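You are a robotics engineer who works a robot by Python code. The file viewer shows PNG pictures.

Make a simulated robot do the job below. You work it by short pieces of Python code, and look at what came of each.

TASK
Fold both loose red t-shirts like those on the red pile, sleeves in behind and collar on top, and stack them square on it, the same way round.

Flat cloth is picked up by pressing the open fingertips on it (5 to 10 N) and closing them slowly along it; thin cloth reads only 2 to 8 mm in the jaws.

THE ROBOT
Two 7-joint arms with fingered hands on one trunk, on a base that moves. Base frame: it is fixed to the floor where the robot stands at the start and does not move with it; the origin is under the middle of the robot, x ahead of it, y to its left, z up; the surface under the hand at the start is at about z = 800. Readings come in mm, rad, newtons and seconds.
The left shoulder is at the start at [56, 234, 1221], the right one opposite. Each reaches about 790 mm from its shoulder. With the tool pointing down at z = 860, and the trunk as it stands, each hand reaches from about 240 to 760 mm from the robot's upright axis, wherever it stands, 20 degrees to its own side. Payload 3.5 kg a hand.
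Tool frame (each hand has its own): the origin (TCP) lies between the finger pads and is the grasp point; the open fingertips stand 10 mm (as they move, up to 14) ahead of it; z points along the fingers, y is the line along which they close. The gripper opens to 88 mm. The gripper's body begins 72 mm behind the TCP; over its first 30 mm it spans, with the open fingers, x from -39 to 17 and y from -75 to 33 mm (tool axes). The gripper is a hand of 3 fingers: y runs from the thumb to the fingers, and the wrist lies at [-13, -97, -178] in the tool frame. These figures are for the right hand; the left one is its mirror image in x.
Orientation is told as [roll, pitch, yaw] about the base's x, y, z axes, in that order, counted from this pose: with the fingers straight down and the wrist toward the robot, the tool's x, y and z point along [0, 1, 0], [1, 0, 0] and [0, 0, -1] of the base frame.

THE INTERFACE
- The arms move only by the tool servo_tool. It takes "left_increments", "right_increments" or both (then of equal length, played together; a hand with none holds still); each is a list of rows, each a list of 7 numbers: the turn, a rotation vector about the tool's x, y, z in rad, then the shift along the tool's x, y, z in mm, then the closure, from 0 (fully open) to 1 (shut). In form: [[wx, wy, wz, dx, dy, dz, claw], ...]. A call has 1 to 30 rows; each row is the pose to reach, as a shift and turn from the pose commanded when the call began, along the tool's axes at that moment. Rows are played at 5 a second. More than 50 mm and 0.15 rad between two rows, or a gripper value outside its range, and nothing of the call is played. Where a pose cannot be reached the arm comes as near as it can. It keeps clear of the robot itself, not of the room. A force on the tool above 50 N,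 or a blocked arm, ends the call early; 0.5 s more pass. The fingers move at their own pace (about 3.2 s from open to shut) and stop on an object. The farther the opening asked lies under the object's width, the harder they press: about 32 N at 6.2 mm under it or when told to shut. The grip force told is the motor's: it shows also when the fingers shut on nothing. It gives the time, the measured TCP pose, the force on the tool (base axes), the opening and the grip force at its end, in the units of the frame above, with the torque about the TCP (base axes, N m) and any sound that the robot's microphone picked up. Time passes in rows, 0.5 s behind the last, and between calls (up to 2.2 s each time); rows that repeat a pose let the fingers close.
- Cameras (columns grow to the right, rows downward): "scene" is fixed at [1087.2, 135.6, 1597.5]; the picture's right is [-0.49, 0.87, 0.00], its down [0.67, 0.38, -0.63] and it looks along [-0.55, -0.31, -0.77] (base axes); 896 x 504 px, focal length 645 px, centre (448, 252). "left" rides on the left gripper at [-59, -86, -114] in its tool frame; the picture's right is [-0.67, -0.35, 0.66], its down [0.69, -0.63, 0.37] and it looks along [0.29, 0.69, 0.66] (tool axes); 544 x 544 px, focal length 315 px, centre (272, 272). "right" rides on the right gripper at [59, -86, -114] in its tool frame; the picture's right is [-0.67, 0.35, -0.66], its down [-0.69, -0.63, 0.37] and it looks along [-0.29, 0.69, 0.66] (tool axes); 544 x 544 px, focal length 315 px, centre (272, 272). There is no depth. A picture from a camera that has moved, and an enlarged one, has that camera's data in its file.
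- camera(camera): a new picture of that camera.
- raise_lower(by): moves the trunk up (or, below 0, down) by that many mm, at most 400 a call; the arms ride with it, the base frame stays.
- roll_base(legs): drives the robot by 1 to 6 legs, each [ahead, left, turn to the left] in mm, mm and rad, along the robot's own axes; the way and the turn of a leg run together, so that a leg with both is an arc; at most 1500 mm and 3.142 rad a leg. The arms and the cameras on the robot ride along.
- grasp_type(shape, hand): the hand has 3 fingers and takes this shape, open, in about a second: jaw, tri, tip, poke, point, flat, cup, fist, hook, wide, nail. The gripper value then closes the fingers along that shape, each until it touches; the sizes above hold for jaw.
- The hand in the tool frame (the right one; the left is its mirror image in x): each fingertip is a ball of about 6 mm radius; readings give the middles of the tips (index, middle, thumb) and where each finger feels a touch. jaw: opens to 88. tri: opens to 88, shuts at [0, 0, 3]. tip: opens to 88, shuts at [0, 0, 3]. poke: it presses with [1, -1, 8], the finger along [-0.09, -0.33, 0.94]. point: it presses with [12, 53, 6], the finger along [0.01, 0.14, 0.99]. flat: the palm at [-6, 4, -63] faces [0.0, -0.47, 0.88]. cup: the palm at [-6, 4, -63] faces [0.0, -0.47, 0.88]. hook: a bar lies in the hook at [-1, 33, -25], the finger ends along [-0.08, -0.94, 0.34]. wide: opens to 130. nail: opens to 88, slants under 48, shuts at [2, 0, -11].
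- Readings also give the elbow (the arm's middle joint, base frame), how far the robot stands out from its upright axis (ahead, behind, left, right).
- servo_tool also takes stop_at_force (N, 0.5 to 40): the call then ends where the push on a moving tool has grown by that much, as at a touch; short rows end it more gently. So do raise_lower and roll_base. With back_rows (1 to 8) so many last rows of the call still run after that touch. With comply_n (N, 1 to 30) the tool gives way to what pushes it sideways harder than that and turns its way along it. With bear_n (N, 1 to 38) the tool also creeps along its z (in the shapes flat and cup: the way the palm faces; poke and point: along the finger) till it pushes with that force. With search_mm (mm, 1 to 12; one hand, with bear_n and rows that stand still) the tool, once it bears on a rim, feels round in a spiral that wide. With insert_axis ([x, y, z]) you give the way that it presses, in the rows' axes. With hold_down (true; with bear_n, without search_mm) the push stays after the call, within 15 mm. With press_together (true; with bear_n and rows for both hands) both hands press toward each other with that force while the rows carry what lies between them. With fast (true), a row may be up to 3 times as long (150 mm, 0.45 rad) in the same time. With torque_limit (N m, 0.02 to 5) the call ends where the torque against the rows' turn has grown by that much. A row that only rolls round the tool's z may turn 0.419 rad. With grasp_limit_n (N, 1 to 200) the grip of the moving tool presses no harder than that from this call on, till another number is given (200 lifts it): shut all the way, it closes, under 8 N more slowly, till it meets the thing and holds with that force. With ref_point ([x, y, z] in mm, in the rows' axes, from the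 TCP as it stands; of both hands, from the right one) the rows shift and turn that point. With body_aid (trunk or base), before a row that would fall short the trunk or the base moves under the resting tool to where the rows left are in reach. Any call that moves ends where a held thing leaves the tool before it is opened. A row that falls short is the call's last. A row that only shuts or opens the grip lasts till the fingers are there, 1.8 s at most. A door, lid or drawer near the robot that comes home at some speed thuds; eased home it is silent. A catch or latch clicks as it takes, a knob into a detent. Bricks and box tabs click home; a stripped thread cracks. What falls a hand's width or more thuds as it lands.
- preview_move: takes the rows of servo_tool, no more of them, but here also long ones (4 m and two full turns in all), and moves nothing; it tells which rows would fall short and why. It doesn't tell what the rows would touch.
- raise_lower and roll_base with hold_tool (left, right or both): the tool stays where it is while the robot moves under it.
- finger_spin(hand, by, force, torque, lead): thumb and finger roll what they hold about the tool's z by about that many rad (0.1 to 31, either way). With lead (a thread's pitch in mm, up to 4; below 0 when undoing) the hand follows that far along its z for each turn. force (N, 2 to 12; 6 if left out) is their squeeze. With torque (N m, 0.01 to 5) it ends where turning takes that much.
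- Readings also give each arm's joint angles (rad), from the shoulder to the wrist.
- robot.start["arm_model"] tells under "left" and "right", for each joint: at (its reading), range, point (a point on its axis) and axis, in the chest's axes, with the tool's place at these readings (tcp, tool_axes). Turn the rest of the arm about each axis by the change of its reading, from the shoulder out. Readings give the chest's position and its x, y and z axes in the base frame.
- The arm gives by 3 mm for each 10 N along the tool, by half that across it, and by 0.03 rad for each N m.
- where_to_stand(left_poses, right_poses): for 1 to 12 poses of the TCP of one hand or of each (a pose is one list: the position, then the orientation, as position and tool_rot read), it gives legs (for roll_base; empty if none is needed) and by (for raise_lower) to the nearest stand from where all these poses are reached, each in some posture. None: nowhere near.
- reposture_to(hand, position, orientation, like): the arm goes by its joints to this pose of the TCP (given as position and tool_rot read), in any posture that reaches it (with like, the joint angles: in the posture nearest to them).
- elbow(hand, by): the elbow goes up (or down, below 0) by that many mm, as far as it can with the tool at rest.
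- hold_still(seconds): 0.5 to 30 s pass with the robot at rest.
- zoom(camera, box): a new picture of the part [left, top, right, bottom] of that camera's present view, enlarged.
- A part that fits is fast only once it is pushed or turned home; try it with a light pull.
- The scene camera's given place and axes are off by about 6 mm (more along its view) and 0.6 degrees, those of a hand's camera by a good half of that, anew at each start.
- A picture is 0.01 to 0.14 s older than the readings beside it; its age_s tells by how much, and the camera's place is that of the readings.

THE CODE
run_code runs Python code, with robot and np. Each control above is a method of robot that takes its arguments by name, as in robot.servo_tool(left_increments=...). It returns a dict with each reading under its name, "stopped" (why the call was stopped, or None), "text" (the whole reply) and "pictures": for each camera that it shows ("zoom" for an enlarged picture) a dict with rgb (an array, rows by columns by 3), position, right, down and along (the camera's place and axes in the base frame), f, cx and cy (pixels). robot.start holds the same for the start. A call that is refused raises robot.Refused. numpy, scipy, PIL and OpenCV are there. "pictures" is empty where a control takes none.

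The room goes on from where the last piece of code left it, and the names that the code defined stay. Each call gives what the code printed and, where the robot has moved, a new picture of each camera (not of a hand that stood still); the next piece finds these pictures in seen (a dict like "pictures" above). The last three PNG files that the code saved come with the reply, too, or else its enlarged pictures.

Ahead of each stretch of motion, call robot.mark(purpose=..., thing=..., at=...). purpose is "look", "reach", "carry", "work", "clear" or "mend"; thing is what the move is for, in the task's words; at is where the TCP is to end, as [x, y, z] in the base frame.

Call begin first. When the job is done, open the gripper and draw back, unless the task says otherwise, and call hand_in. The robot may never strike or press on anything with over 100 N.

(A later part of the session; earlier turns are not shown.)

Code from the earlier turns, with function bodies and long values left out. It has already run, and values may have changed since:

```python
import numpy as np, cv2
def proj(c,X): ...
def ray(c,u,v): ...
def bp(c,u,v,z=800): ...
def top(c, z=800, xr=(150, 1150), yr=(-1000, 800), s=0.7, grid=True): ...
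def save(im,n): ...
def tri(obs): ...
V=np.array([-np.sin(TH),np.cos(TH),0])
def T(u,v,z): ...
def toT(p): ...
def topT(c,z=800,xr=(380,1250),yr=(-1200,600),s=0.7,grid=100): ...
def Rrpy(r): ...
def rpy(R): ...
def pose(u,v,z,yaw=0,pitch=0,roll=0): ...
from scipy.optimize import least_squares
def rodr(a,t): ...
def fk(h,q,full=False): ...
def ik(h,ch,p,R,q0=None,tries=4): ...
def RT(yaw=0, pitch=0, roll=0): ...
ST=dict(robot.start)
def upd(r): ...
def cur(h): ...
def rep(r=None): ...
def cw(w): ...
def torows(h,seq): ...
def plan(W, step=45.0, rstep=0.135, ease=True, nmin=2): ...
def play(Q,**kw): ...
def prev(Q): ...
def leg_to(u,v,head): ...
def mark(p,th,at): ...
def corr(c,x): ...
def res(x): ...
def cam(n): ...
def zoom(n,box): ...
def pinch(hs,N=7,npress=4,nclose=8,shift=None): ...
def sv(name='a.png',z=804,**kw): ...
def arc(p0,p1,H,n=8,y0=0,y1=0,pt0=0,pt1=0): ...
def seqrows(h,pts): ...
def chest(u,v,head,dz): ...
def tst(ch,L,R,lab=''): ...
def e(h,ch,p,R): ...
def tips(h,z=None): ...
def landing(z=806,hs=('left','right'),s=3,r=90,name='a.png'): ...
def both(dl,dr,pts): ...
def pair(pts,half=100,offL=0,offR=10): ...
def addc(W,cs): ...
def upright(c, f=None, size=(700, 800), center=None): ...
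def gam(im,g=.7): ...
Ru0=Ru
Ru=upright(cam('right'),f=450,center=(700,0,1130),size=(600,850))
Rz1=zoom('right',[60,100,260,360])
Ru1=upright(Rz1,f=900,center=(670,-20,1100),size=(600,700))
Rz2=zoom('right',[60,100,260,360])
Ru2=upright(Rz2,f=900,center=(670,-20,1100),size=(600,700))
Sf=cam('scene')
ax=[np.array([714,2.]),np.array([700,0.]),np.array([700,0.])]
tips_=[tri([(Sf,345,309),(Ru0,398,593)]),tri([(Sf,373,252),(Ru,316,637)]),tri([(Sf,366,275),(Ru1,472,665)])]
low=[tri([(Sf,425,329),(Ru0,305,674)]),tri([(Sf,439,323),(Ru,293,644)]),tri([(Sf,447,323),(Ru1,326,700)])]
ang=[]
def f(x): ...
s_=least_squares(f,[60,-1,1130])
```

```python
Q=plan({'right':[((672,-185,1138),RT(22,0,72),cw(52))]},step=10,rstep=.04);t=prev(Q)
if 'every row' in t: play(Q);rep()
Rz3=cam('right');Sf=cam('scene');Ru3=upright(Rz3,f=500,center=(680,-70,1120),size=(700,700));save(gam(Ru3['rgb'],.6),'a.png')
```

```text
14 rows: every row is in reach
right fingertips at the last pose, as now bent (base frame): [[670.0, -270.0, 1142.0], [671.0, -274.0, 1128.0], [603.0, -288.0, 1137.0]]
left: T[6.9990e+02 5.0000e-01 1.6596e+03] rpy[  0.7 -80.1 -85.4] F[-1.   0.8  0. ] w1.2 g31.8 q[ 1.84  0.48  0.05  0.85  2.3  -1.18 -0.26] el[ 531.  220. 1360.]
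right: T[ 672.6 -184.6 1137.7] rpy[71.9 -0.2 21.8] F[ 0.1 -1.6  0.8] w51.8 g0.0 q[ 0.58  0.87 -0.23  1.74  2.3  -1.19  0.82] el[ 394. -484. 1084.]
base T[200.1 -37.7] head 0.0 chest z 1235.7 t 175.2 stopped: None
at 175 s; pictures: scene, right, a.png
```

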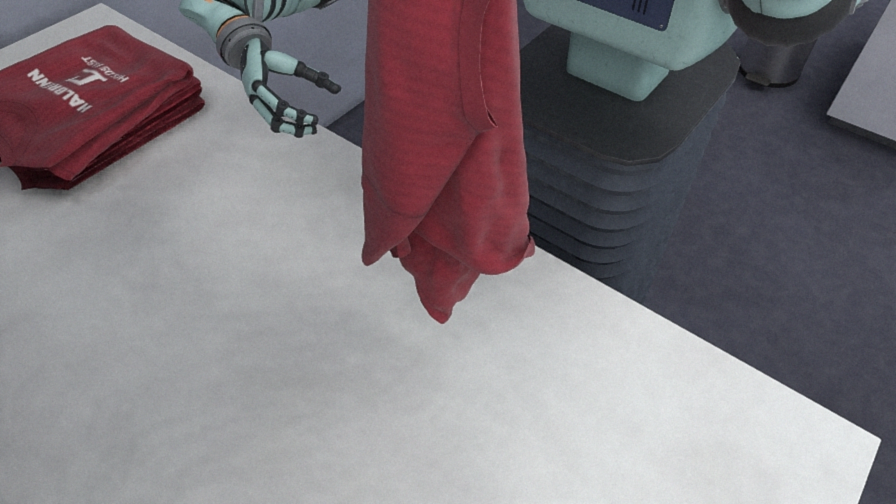

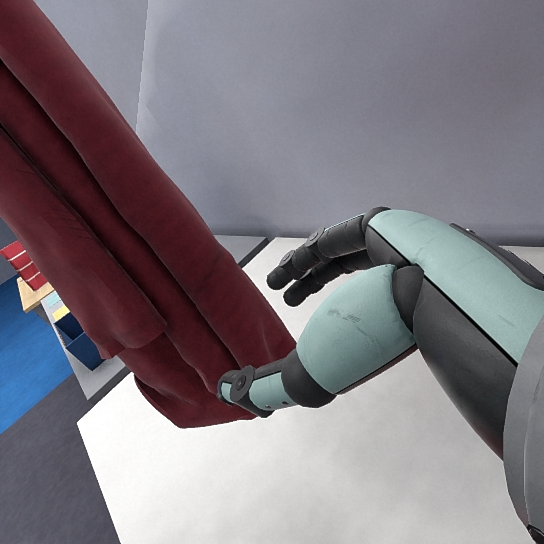

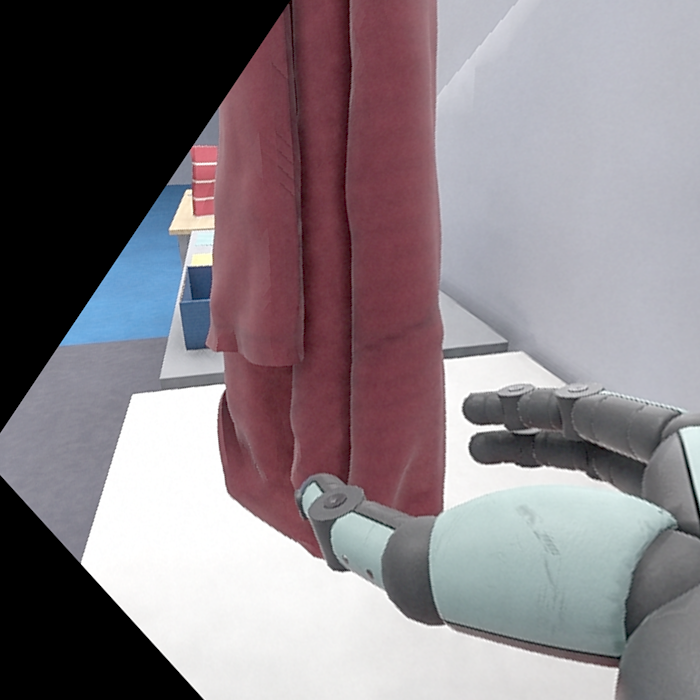

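```python
ax.append(np.array([700,0.]));q=toT(bp(Sf,367,265,975));d=q[:2]-ax[3];ang=ang[:3]+[np.arctan2(d[1],d[0])];print(q,np.degrees(ang))
def fit(uvs,cs,idx):
    def f(x):
        r=[]
        for i,c,uv in zip(idx,cs,uvs):
            ph=x[1]+ang[i]-ang[3];p=T(ax[i][0]+x[0]*np.cos(ph),ax[i][1]+x[0]*np.sin(ph),x[2]);r+=list((proj(c,p)[0]-uv)/c['f']*400)
        return r
    s=least_squares(f,[60,-2,1100]);return np.round([700+s.x[0]*np.cos(s.x[1]),s.x[0]*np.sin(s.x[1]),s.x[2]]),np.round(s.fun)
cs=(Ru0,Ru,Ru1,Ru3)
print('corner',fit(((338,447),(237,457),(298,350),(303,360)),cs,range(4)))
print('roll',fit(((249,460),(198,450),(163,338),(207,347)),cs,range(4)))
print('second fold bottom',fit(((355,560),(350,580)),(Ru0,Ru1),(0,2)))
print(toT(bp(Ru3,303,360,1120)),toT(Ru3['position']))
z=zoom('right',[60,220,220,380]);save(gam(upright(z,f=1500,center=(660,-70,1150),size=(700,700))['rgb'],.55),'a.png')
```

```text
[726.76052234 -88.81235671 975.        ] [-39.57587357 -87.36569619 -62.84934417 -73.2316419 ]
corner (array([ 655.,  -72., 1119.]), array([-1.,  3., -4., -0.,  2., -0.,  1., -2.]))
roll (array([ 604.,  -12., 1107.]), array([ 2.,  3.,  1., -2., -1.,  2., -1., -3.]))
second fold bottom (array([ 674.,  -80., 1018.]), array([-1., -1.,  0.,  1.]))
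[ 654.08529211  -76.12521618 1120.        ] [ 622.28969574 -302.40106304 1228.6584825 ]
at 175 s; pictures: a.png
```

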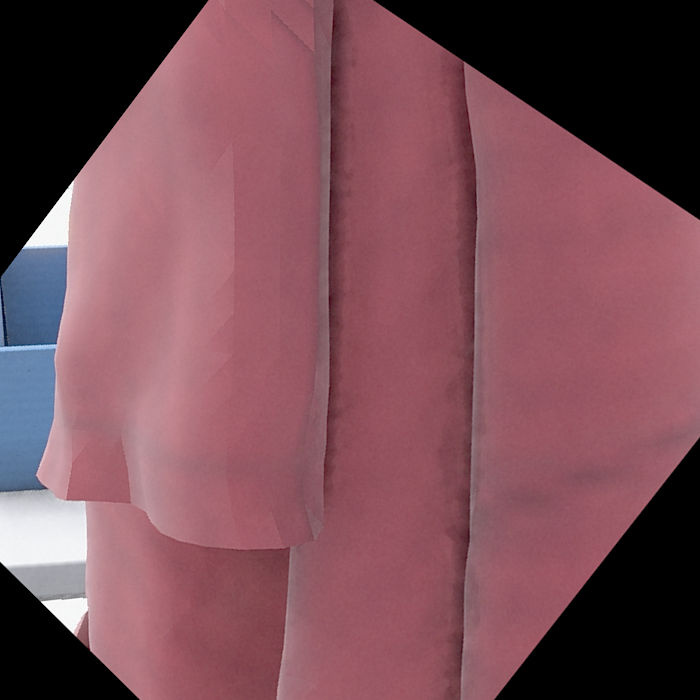

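```python
Q=plan({'right':[((654,-125,1143),RT(8,0,78),cw(42)),((648,-90,1143),RT(6,0,80),cw(42))]},step=18,rstep=.06);t=prev(Q)
if 'every row' in t: play(Q);rep()
def look_r(center,f=1000,name='a.png',box=[120,170,420,470],h='right'):
    z=zoom(h,box);n=upright(z,f=f,center=center,size=(700,700));save(gam(n['rgb'],.55),name);return n
n4=look_r((650,-70,1140));print([toT(x).round() for x in tips('right')])
```

```text
8 rows: every row is in reach
right fingertips at the last pose, as now bent (base frame): [[659.0, -182.0, 1147.0], [659.0, -185.0, 1134.0], [594.0, -182.0, 1143.0]]
left: T[6.9970e+02 1.0000e+00 1.6596e+03] rpy[  0.7 -80.1 -85.5] F[-1.3  0.6 -0.1] w1.2 g32.1 q[ 1.84  0.48  0.05  0.85  2.3  -1.18 -0.26] el[ 531.  220. 1360.]
right: T[ 647.6  -90.  1142.8] rpy[79.8 -0.1  6.1] F[ 0.5 -1.8  1.3] w42.0 g0.2 q[ 0.5   0.75 -0.37  2.12  1.44 -0.74  1.43] el[ 380. -460. 1045.]
base T[200.1 -37.7] head 0.0 chest z 1235.6 t 177.3 stopped: None
[array([ 674.,  -83., 1147.]), array([ 674.,  -85., 1133.]), array([ 620.,  -91., 1142.])]
at 177 s; pictures: scene, right, a.png
```

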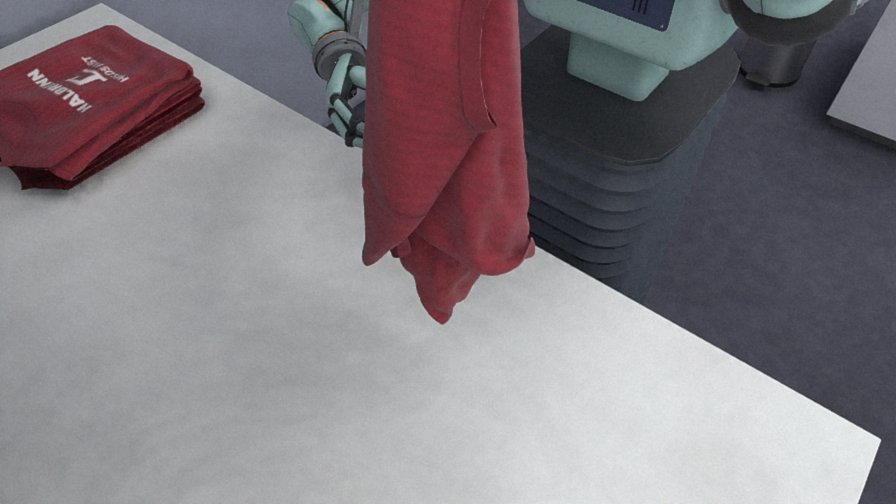

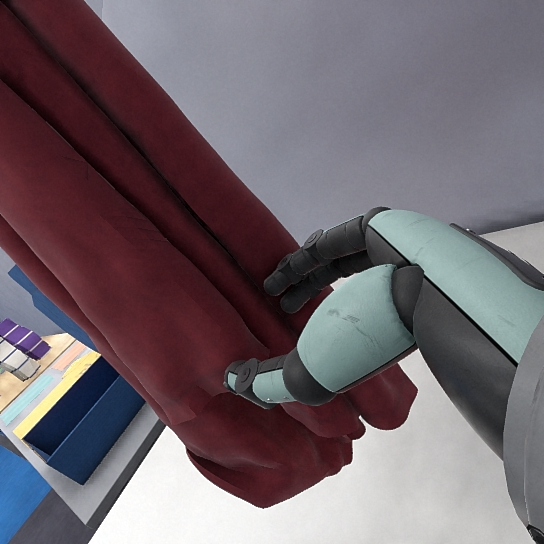

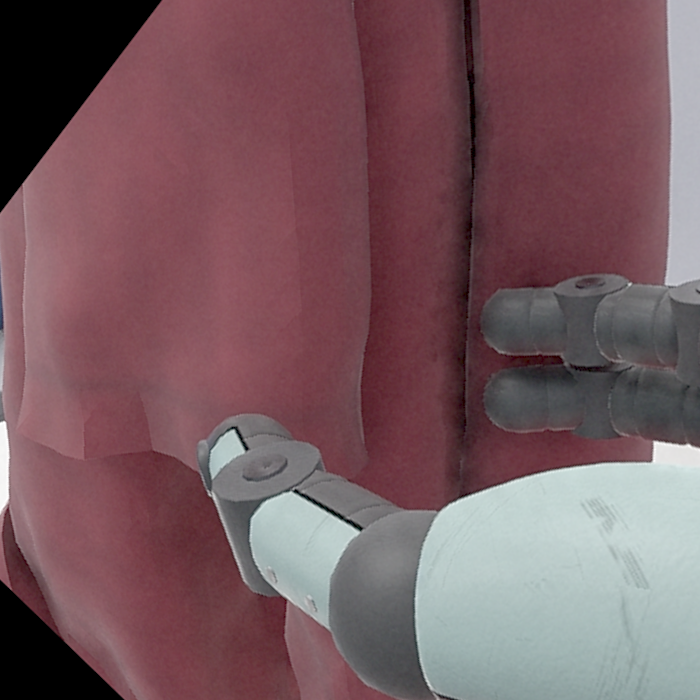

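```python
X,e_=tri([(Ru3,303,360),(n4,365,473)]);print(toT(X),e_)
X2,e_=tri([(Ru3,207,347),(n4,18,428)]);print(toT(X2),e_)
cq=toT(X)
if np.linalg.norm(cq-[655,-72,1120])<15:
    d=cq[:2]-[655,-72]
    Q=plan({'right':[((639+d[0],-72+d[1],1143),None,None),((623+d[0],-52+d[1],1143),None,None)]},step=10);play(Q);rep()
    n5=look_r((640,-55,1140));print([toT(x).round() for x in tips('right')])
```

```text
[ 653.94268724  -70.14215431 1115.2       ] [array([-1.8,  3.5]), array([  3.2, -10.6])]
[ 604.84226706   -2.04987326 1101.5       ] [array([ 0.8, -1.6]), array([-1.5,  4.8])]
left: T[6.9980e+02 1.5000e+00 1.6596e+03] rpy[  0.7 -80.1 -85.4] F[-1.2  0.6 -0.1] w1.2 g31.8 q[ 1.84  0.48  0.05  0.85  2.3  -1.18 -0.26] el[ 531.  220. 1360.]
right: T[ 622.2  -50.1 1143.1] rpy[79.8 -0.1  6. ] F[ 0.3 -1.4  0.2] w42.0 g0.1 q[ 0.5   0.64 -0.42  2.21  1.21 -0.82  1.63] el[ 384. -433. 1025.]
base T[200.1 -37.7] head 0.0 chest z 1235.6 t 178.8 stopped: None
[array([ 648.,  -43., 1148.]), array([ 649.,  -45., 1134.]), array([ 594.,  -51., 1142.])]
at 179 s; pictures: scene, right, a.png
```

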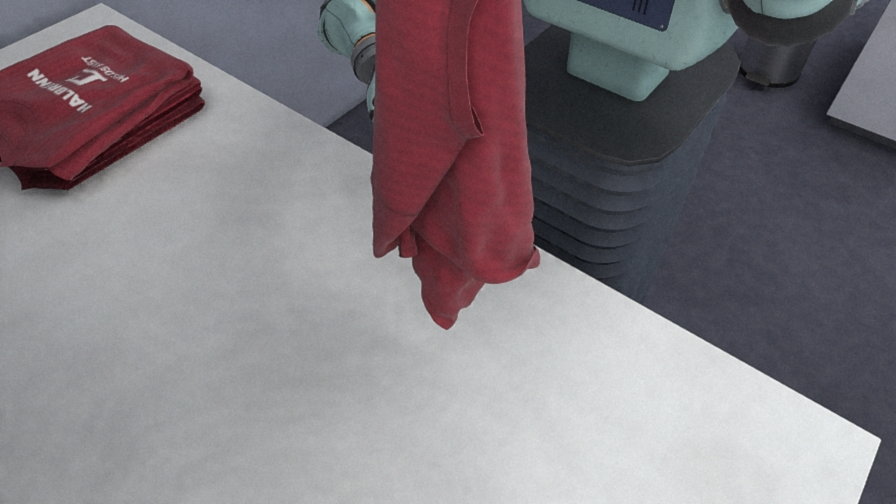

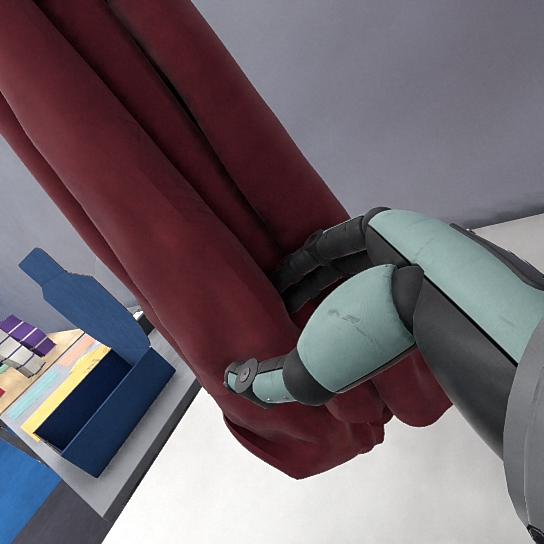

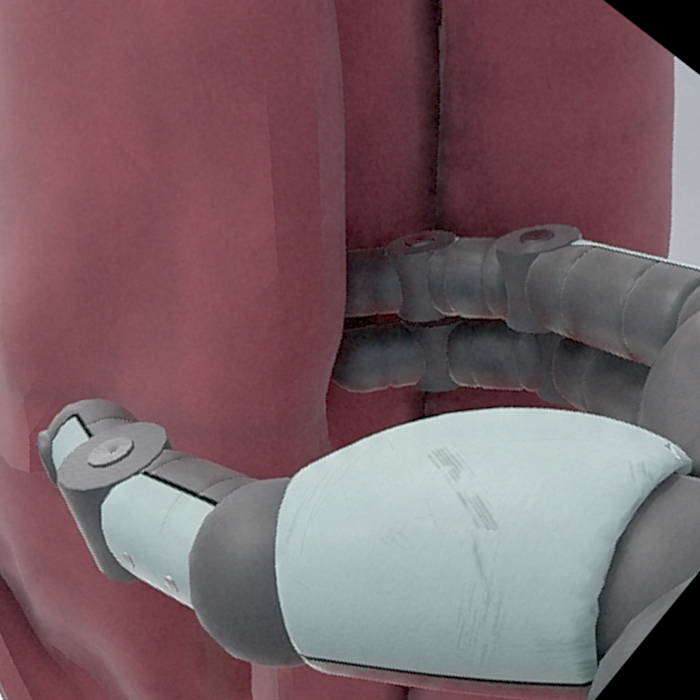

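```python
Q=plan({'right':[((617,-33,1143),None,None)]},step=20);play(Q);rep()
n6=look_r((635,-38,1140))
```

```text
left: T[6.9980e+02 1.6000e+00 1.6596e+03] rpy[  0.7 -80.1 -85.4] F[-1.3  0.7 -0.1] w1.2 g31.7 q[ 1.84  0.48  0.05  0.85  2.3  -1.18 -0.26] el[ 531.  220. 1360.]
right: T[ 616.9  -32.9 1143.2] rpy[79.8 -0.1  6.1] F[ 0.8 -1.8  0.2] w42.0 g0.2 q[ 0.51  0.59 -0.44  2.22  1.14 -0.86  1.69] el[ 389. -417. 1017.]
base T[200.1 -37.7] head 0.0 chest z 1235.6 t 181.3 stopped: None
at 182 s; pictures: scene, right, a.png
```

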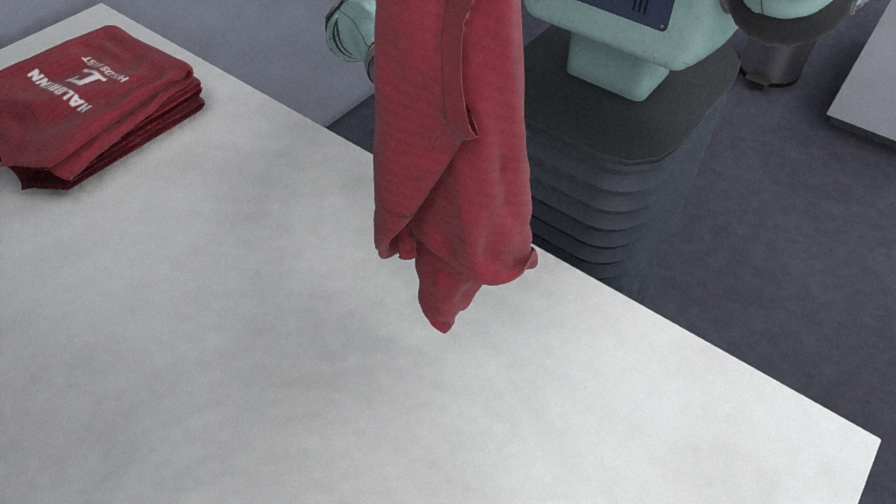

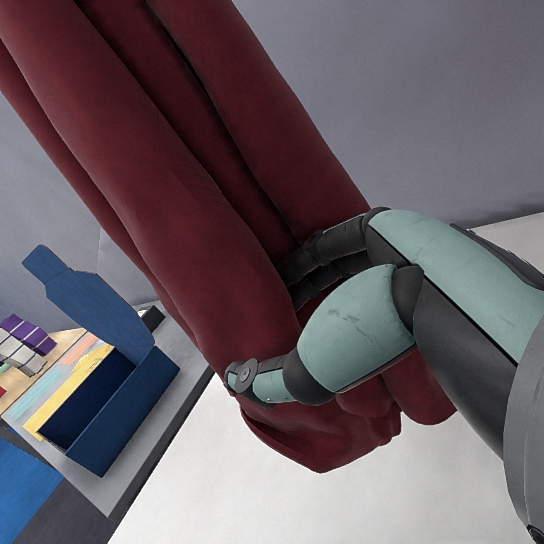

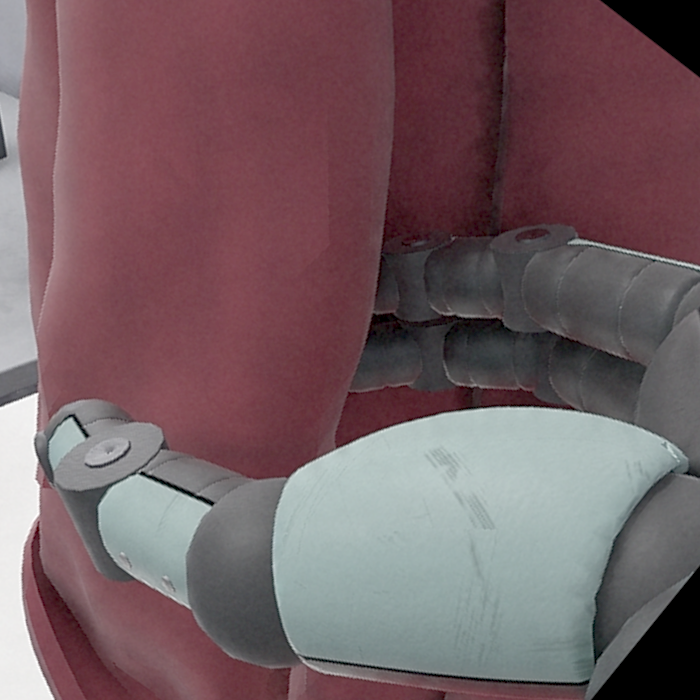

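```python
p,R=cur('right');ws=(35,28,21,14,7,0,0,0)
play({'right':[(p+R@np.array([0,10*min(1,(i+1)/6),5*min(1,(i+1)/3)]),R,cw(w)) for i,w in enumerate(ws)]});rep()
n7=look_r((635,-38,1140));print(ST['right_fingertips'])
```

```text
left: T[6.9990e+02 1.5000e+00 1.6596e+03] rpy[  0.7 -80.1 -85.4] F[-1.3  0.5 -0.2] w1.2 g32.4 q[ 1.84  0.48  0.05  0.85  2.3  -1.18 -0.26] el[ 531.  220. 1360.]
right: T[ 625.8  -26.9 1142.1] rpy[79.8 -0.1  6.1] F[-0.6 -1.   1.8] w0.0 g0.0 q[ 0.53  0.57 -0.46  2.18  1.13 -0.85  1.68] el[ 396. -411. 1018.]
base T[200.1 -37.7] head 0.0 chest z 1235.6 t 184.7 stopped: None
[[5.4, 3.3, 3.7], [-9.0, 0.5, 3.6], [-0.2, -9.7, 3.3]]
at 185 s; pictures: scene, right, a.png
```

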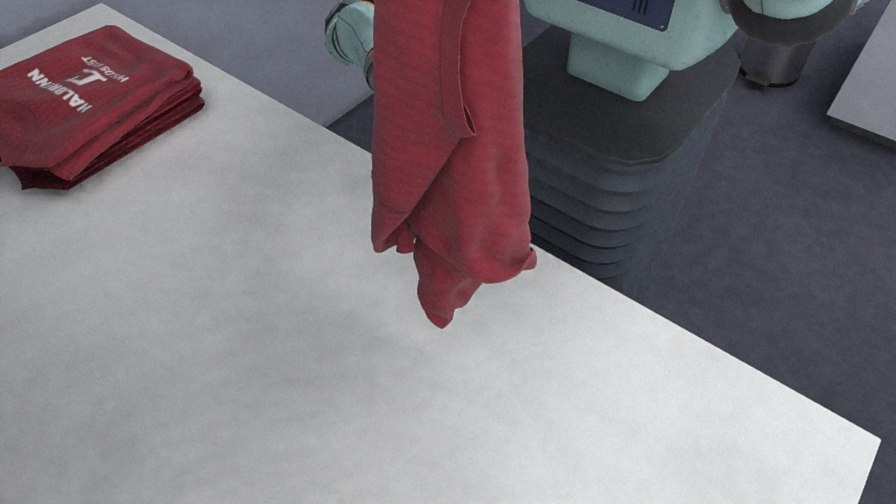

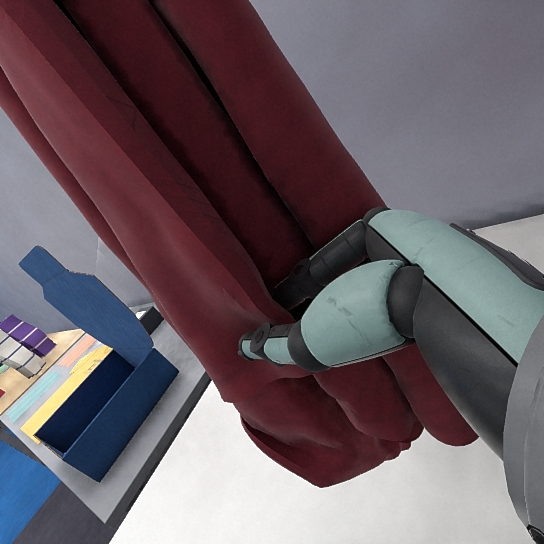

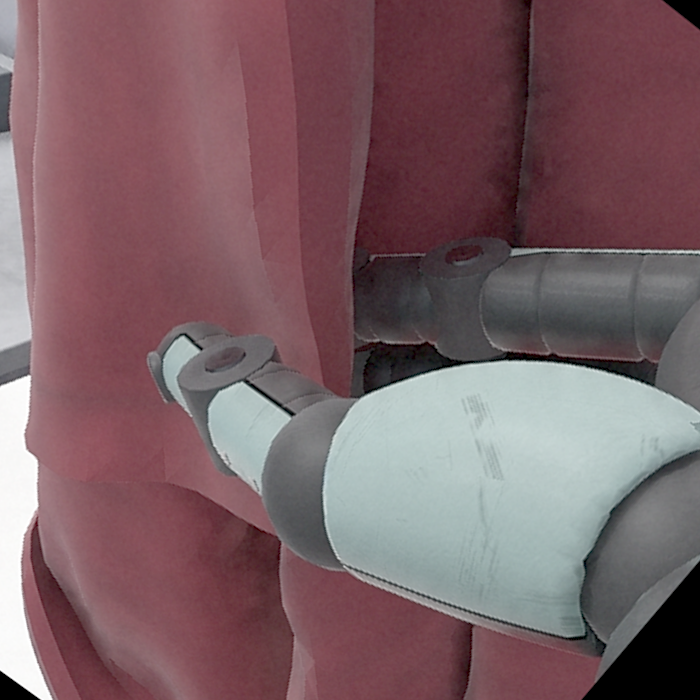

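```python
p,R=cur('right');r=play({'right':[(p,R,1.)]*3});print(r['text']);n7=look_r((635,-38,1140))
```

```text
t: 186.4
left_position: [692.4, -101.9, 1659.6]
left_tool_rot: [0.012, -1.398, -1.639]
left_contact_force: [-1.1, 0.8, -0.2]
left_mean force: [-1.14, 0.76, -0.15]
left_wrist_torque: [0.0, 0.27, 0.22]
left_width: 1.2
left_grasp_force: 32.0
left_shape: jaw
left_fingertips: [[-5.5, 15.2, 4.6], [8.8, 2.5, 0.7], [-2.9, 3.6, -1.9]]
left_joint angles: [1.838, 0.485, 0.051, 0.852, 2.299, -1.178, -0.255]
left_elbow: [558.0, 139.0, 1360.0]
right_position: [615.0, -119.1, 1142.1]
right_tool_rot: [1.393, -0.002, -0.042]
right_contact_force: [-0.6, -0.8, 1.8]
right_mean force: [-0.65, -0.84, 1.86]
right_wrist_torque: [-0.52, 0.01, 0.02]
right_width: 0.0
right_grasp_force: 31.6
right_shape: jaw
right_fingertips: [[5.0, 2.4, 2.6], [-8.5, -1.5, 3.8], [0.3, -8.4, 2.7]]
right_joint angles: [0.531, 0.571, -0.457, 2.182, 1.134, -0.853, 1.676]
right_elbow: [331.0, -465.0, 1018.0]
right joints allow a turn about the tool's z of: [2.094, -0.349]
trunk travel left (down, up): [-311.0, 143.0]
robot x, y, heading: [192.3, -66.8, -0.148]
stands out: [550.0, 260.0, 310.0, 450.0]
chest position: [183.0, -63.6, 1235.6]
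chest axes: [[0.9872, -0.1483, -0.0592], [0.1486, 0.9889, 0.0002], [0.0585, -0.009, 0.9982]]
at 186 s; pictures: scene, a.png
```

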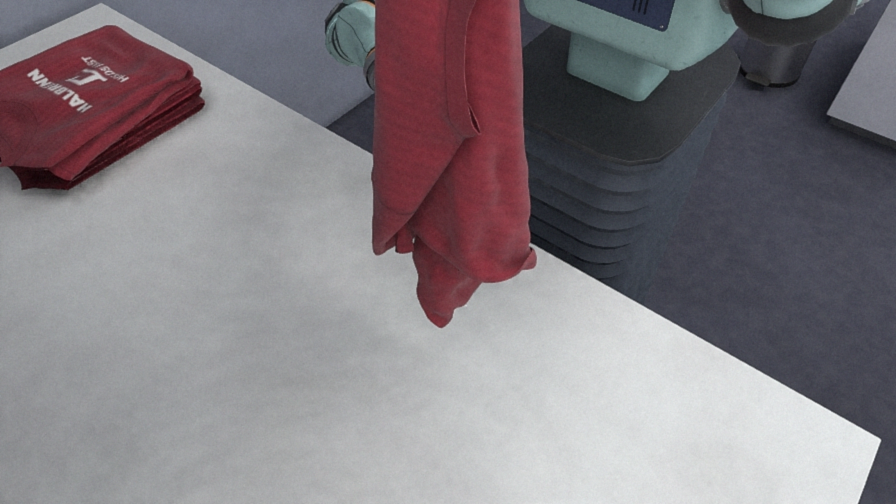

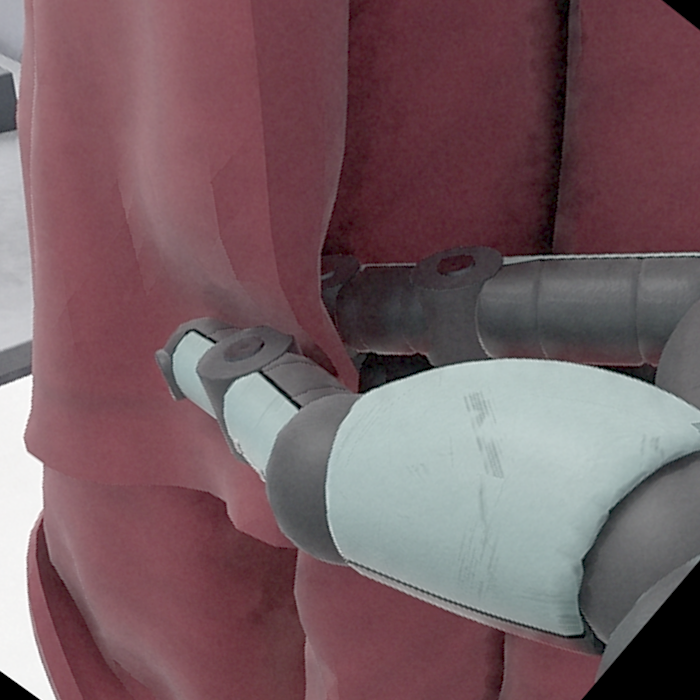

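```python
mark('work','crumpled red t-shirt',(700,-365,1510))
A0=np.array([700,1,1660.]);A1=np.array([700,125,1585.]);WL=[];WR=[]
for f,th,L,du in ((.1,14,500,-80),(.3,32,490,-65),(.55,52,490,-35),(.8,70,492,-10),(1,81,495,0)):
    A=A0+(A1-A0)*f;Lh=np.sqrt(L*L-du*du);B=A+[du,-Lh*np.sin(np.radians(th)),-Lh*np.cos(np.radians(th))]
    WL.append((tuple(A),RT(-85+65*f,-80+10*f),None));WR.append((tuple(B),rodr(V,np.radians(-62*f))@RT(6*(1-f),0,80*(1-f)+8*f),None))
Q=plan({'left':WL,'right':WR},step=32);t=prev(Q)
if 'every row' in t: play(Q);rep()
```

```text
19 rows: every row is in reach
left fingertips at the last pose, as now bent (base frame): [[716.0, 9.0, 1597.0], [716.0, 26.0, 1587.0], [709.0, 17.0, 1590.0]]
right fingertips at the last pose, as now bent (base frame): [[643.0, -460.0, 1507.0], [642.0, -474.0, 1503.0], [638.0, -464.0, 1497.0]]
left: T[ 699.5  124.9 1585. ] rpy[  0.2 -69.9 -20.1] F[-0.4  0.9  1.7] w1.0 g31.8 q[ 1.6   1.07 -0.35  1.84  1.09 -1.25  1.12] el[ 475.  382. 1333.]
right: T[ 701.5 -365.6 1507.2] rpy[  8.3 -61.8  -0.5] F[-0.9  1.8 -0.8] w0.0 g31.5 q[ 1.12  1.48 -0.1   1.91  1.25 -1.12  1.09] el[ 366. -545. 1296.]
base T[200.1 -37.7] head 0.0 chest z 1235.8 t 190.7 stopped: None
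at 191 s; pictures: scene, right, left
```

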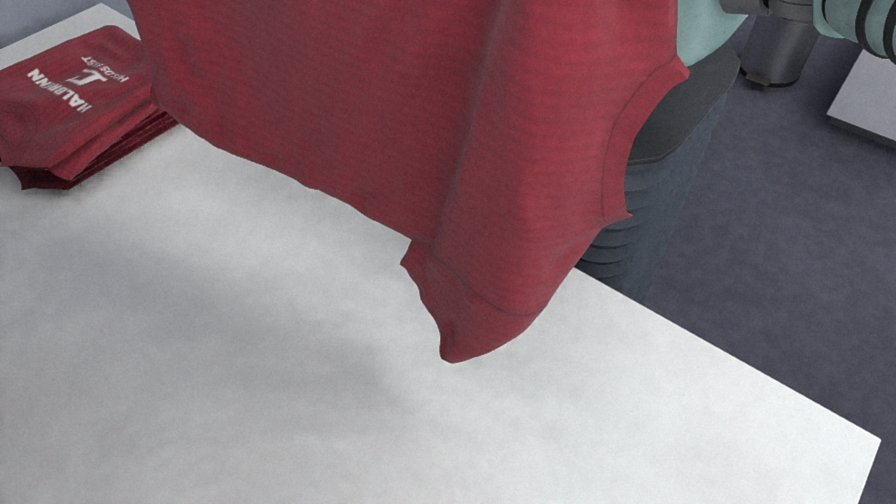

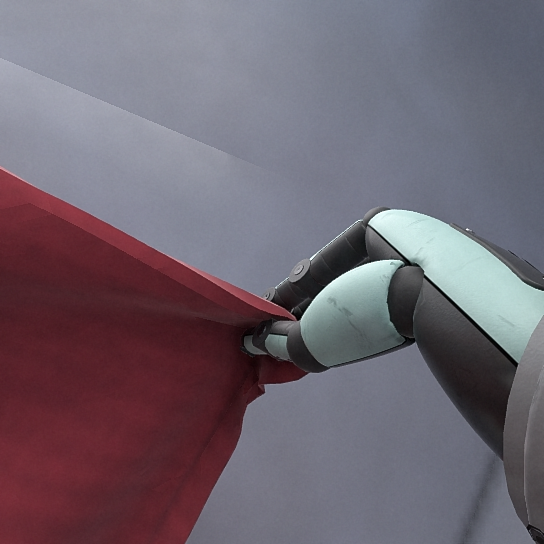

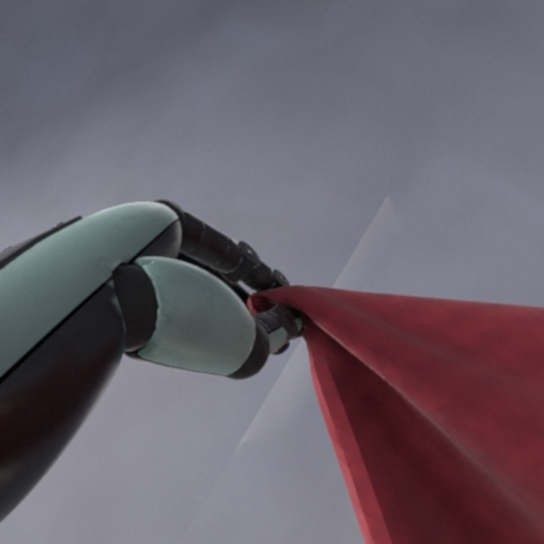

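```python
for z in (830,860,890,920): print(z,toT(bp(cam('scene'),450,362,z)).round())
upd(robot.roll_base(legs=[leg_to(238,-352,0)]));rep()
def AB(pts,vA=-110):
    W={'left':[],'right':[]}
    for u,z,pt,dz in pts:
        du=118-dz if dz<118 else 0
        if dz<90: du=min(du,118-dz)
        W['left'].append(((u,vA,z),RT(-10,pt),None));W['right'].append(((u+du,vA-np.sqrt(496**2-du*du-dz*dz),z-dz),RT(0,pt,0),None))
    return W
pts=[(860,1575,-76,95),(985,1545,-82,108),(962,1490,-78,108),(868,1400,-68,105),(770,1308,-56,100)]
Q=plan(AB(pts),step=40);t=prev(Q)
```

```text
830 [705.  25. 830.]
860 [719.  36. 860.]
890 [732.  46. 890.]
920 [746.  57. 920.]
left: T[ 737.6 -196.3 1585.3] rpy[  0.4 -69.8 -20.5] F[-0.5  1.8  1.6] w1.0 g31.6 q[ 1.6   1.07 -0.35  1.84  1.09 -1.25  1.12] el[ 513.   64. 1333.]
right: T[ 738.  -686.3 1505.9] rpy[  8.6 -61.8  -0.8] F[-0.7 -0.1  1.3] w0.0 g32.7 q[ 1.12  1.48 -0.1   1.91  1.25 -1.11  1.09] el[ 401. -864. 1295.]
base T[ 238.9 -355.2] head -0.1 chest z 1235.8 t 196.0 stopped: None
18 rows: every row is in reach
left fingertips at the last pose, as now bent (base frame): [[756.0, -232.0, 1317.0], [751.0, -214.0, 1309.0], [746.0, -225.0, 1312.0]]
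right fingertips at the last pose, as now bent (base frame): [[696.0, -700.0, 1208.0], [691.0, -714.0, 1205.0], [689.0, -703.0, 1200.0]]
at 196 s; pictures: scene, right, left
```

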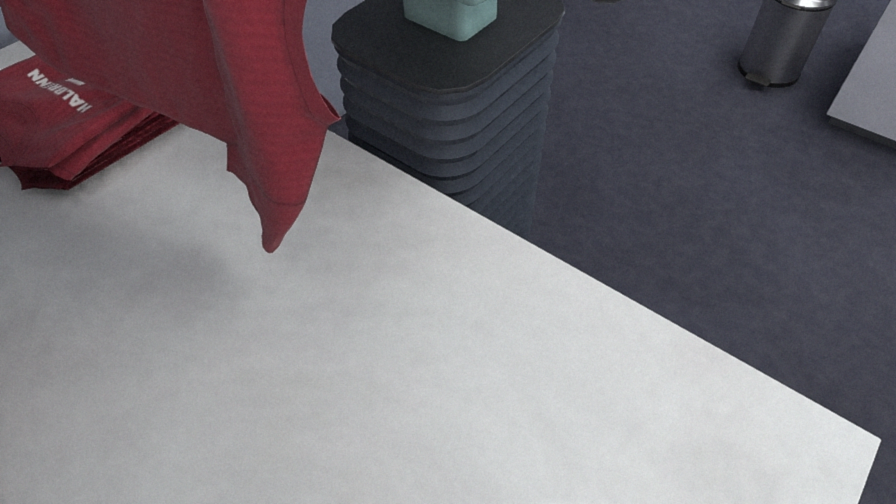

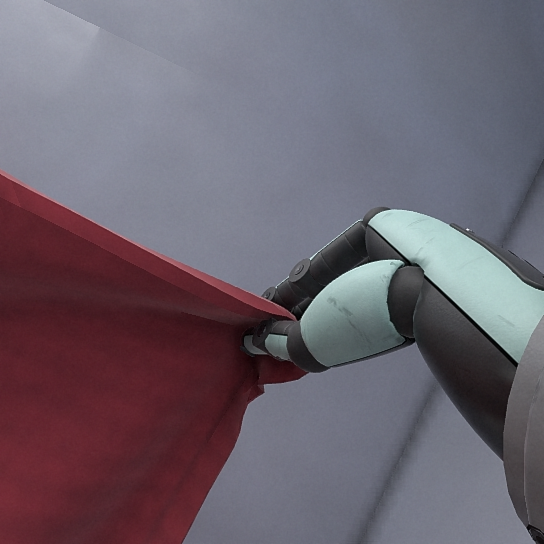

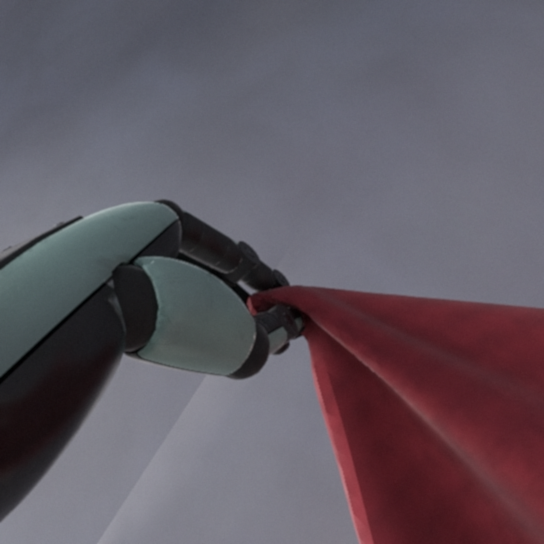

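```python
Sf=cam('scene')
for z in (830,860,890,920): print(z,(toT(bp(Sf,270,253,z))-toT(bp(Sf,450,362,z))).round())
mark('work','crumpled red t-shirt',(290,-110,845))
play(Q);rep();c=sv(xr=(400,1150),yr=(-800,200),s=1.1,grid=50)
```

```text
830 [  20. -337.    0.]
860 [  19. -324.    0.]
890 [  18. -311.    0.]
920 [  17. -298.    0.]
left: T[ 770.  -109.6 1308.5] rpy[ -0.6 -56.2  -9.3] F[0.6 0.4 0.4] w1.0 g32.3 q[ 0.72  1.02 -0.08  2.23  0.8  -1.24  1.13] el[ 447.  117. 1142.]
right: T[ 787.4 -594.8 1209.1] rpy[ -0.4 -56.2   0.3] F[0.1 0.8 1.1] w0.0 g31.6 q[ 0.59  0.89 -0.3   2.24  0.31 -1.27  1.32] el[ 431. -804. 1087.]
base T[ 238.9 -355. ] head -0.1 chest z 1235.6 t 203.6 stopped: None
at 204 s; pictures: scene, right, left, a.png
```

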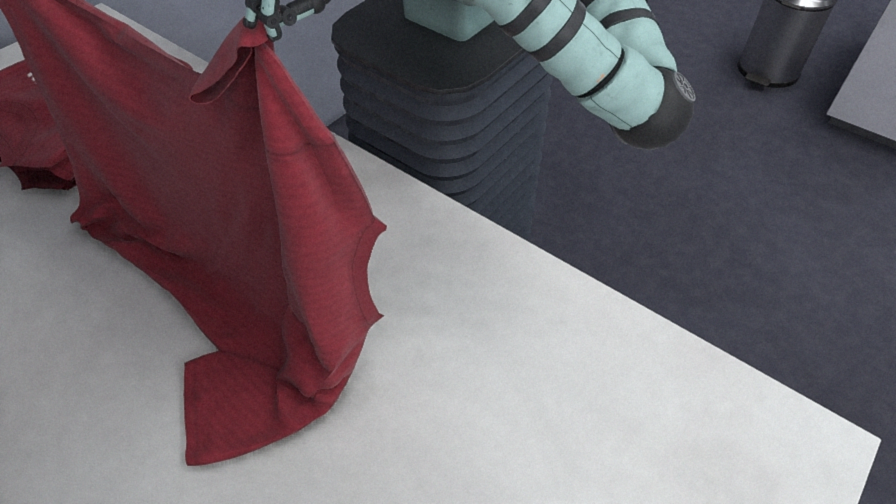

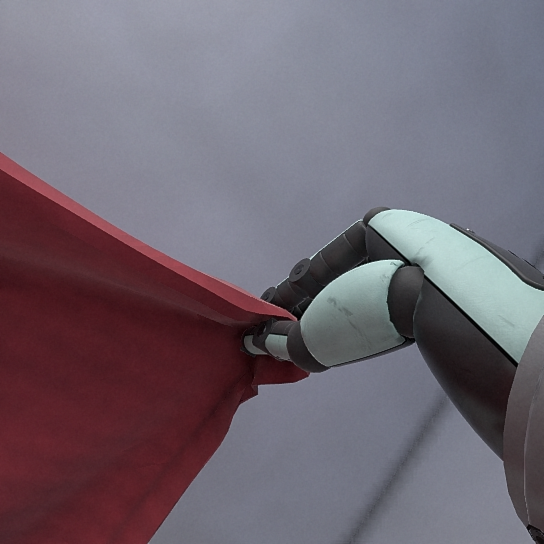

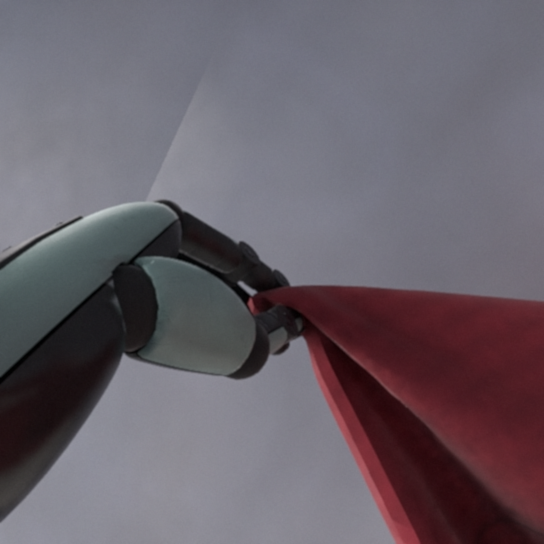

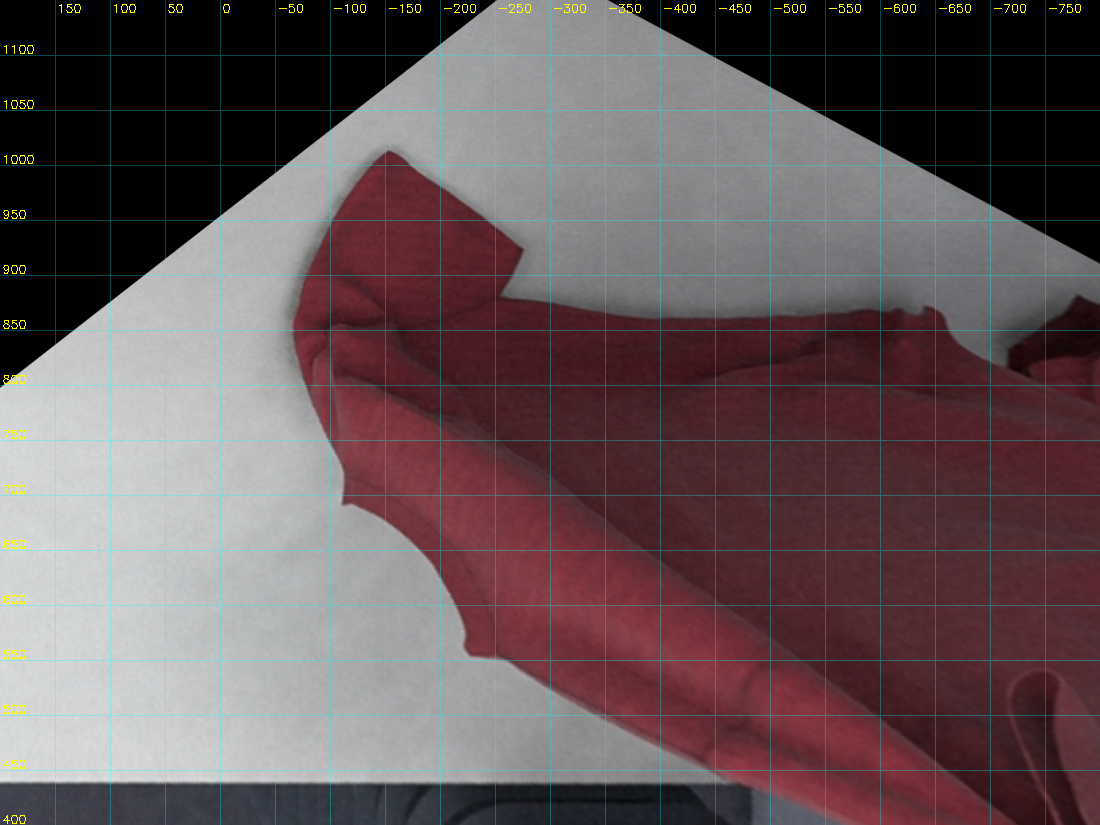

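```python
upd(robot.roll_base(legs=[leg_to(5,-355,0)],hold_tool='both'));rep()
pts=[(660,1205,-50,95),(545,1100,-42,85),(440,1005,-33,70),(350,920,-22,45),(290,852,-12,14)]
Q=plan(AB(pts,vA=-108),step=36);t=prev(Q)
if 'every row' in t and not ST['stopped']:
    play(Q);rep();c=sv(xr=(250,1150),yr=(-800,200),s=1.1,grid=50)
```

```text
left: T[ 766.9 -109.3 1307.5] rpy[ -0.6 -56.1  -9.2] F[-1.4  0.5  2.7] w1.0 g32.5 q[ 1.25  0.74 -0.44  1.12  0.7  -0.57  0.57] el[ 317.   13. 1206.]
right: T[ 784.  -594.9 1208.5] rpy[ -0.5 -56.2   0.4] F[-0.6  0.6  0.6] w0.0 g31.9 q[ 1.14  0.63 -0.54  1.08  0.04 -0.56  1.15] el[ 314. -699. 1162.]
base T[  -2.1 -352.4] head -0.2 chest z 1235.8 t 210.3 stopped: None
20 rows: every row is in reach
left fingertips at the last pose, as now bent (base frame): [[283.0, -160.0, 850.0], [275.0, -141.0, 852.0], [274.0, -153.0, 853.0]]
right fingertips at the last pose, as now bent (base frame): [[305.0, -640.0, 835.0], [298.0, -653.0, 834.0], [295.0, -642.0, 833.0]]
left: T[ 290.6 -107.4  851.7] rpy[ -0.  -12.1 -10.3] F[-0.5  0.1  0.7] w0.7 g32.1 q[-0.39  0.81 -0.39  2.37  0.24 -0.97  0.95] el[ -70.   96. 1036.]
right: T[ 393.4 -592.3  838.4] rpy[  0.1 -12.3  -0.2] F[ 0.5 -0.5  2.3] w0.0 g31.7 q[ 0.03  0.78 -0.57  2.12  0.27 -1.2   1.3 ] el[  45. -794. 1009.]
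base T[  -2.1 -352.4] head -0.2 chest z 1235.7 t 215.6 stopped: None
at 216 s; pictures: scene, right, left, a.png
```

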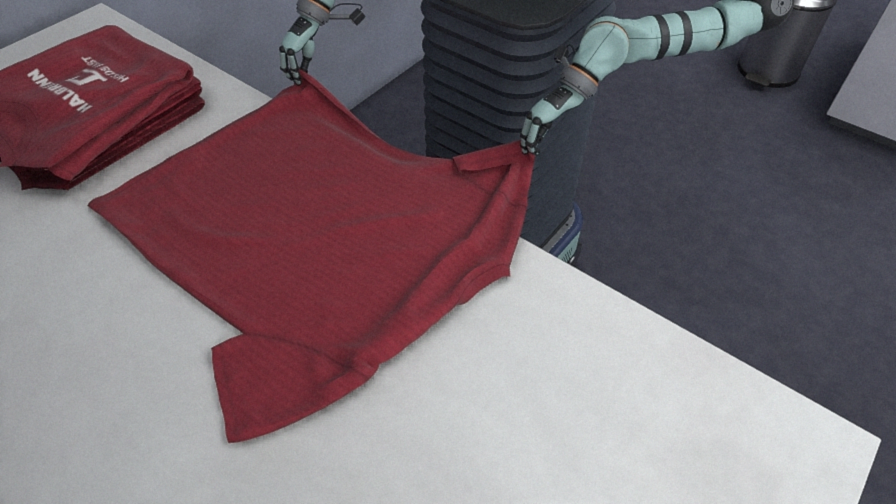

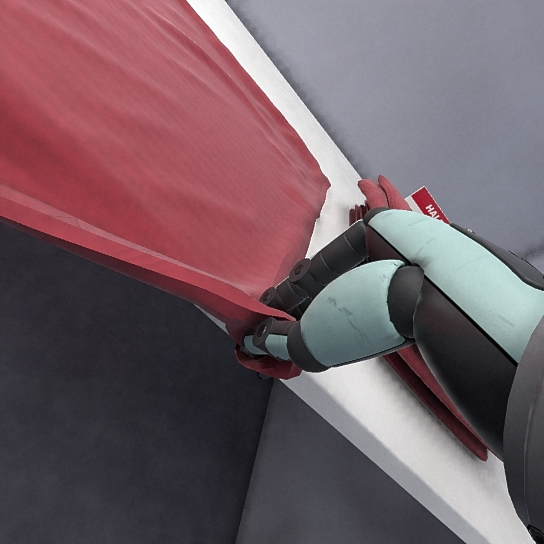

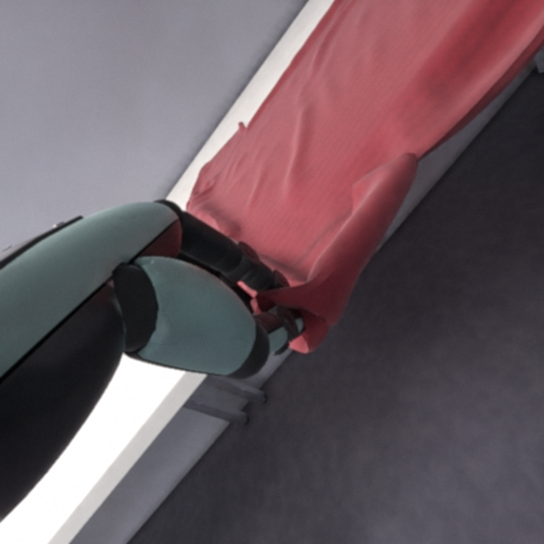

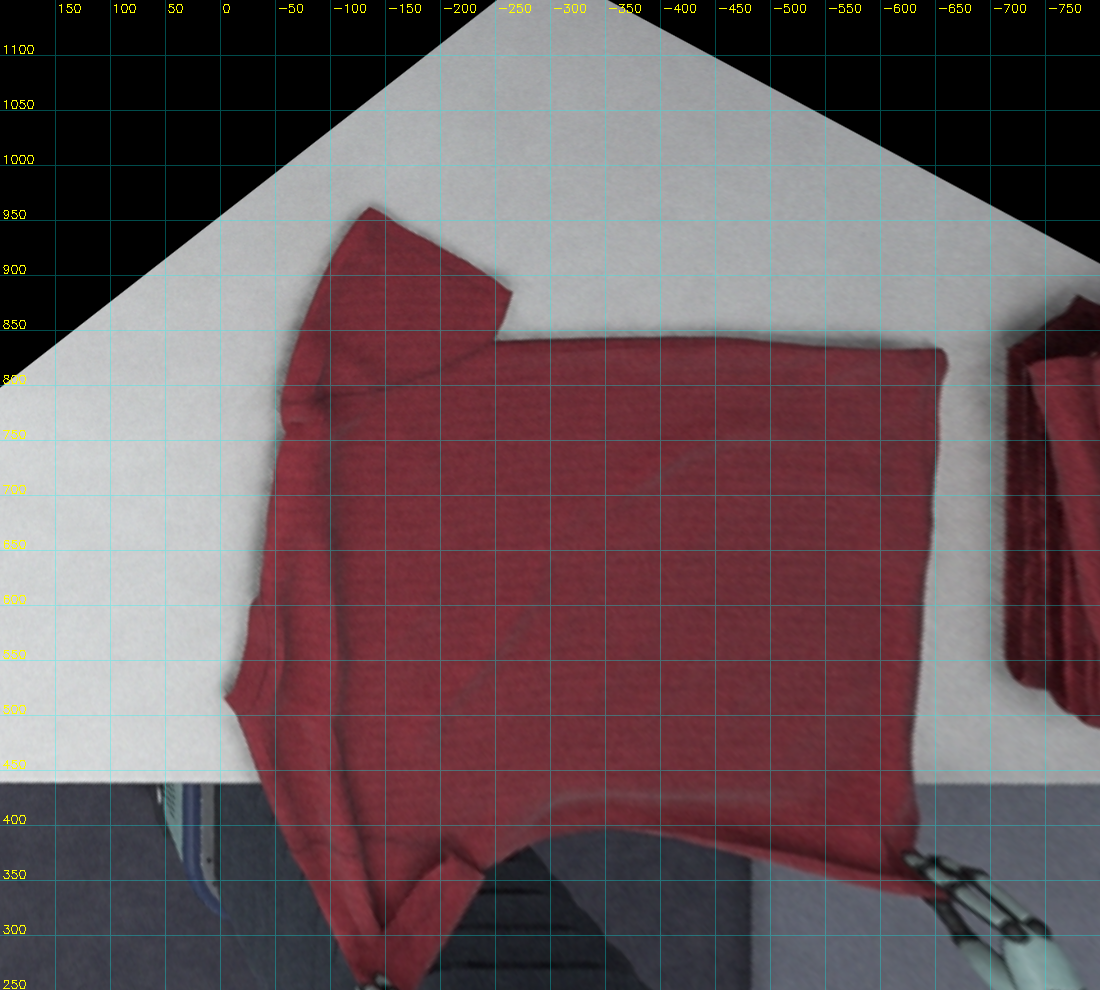

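```python
save(gam(zoom('scene',[320,230,550,400])['rgb'],.8),'z1.png');save(gam(zoom('scene',[420,120,580,290])['rgb'],.8),'z2.png');save(gam(zoom('scene',[250,50,430,190])['rgb'],.8),'z3.png')
```

```text
at 216 s; pictures: z1.png, z2.png, z3.png
```

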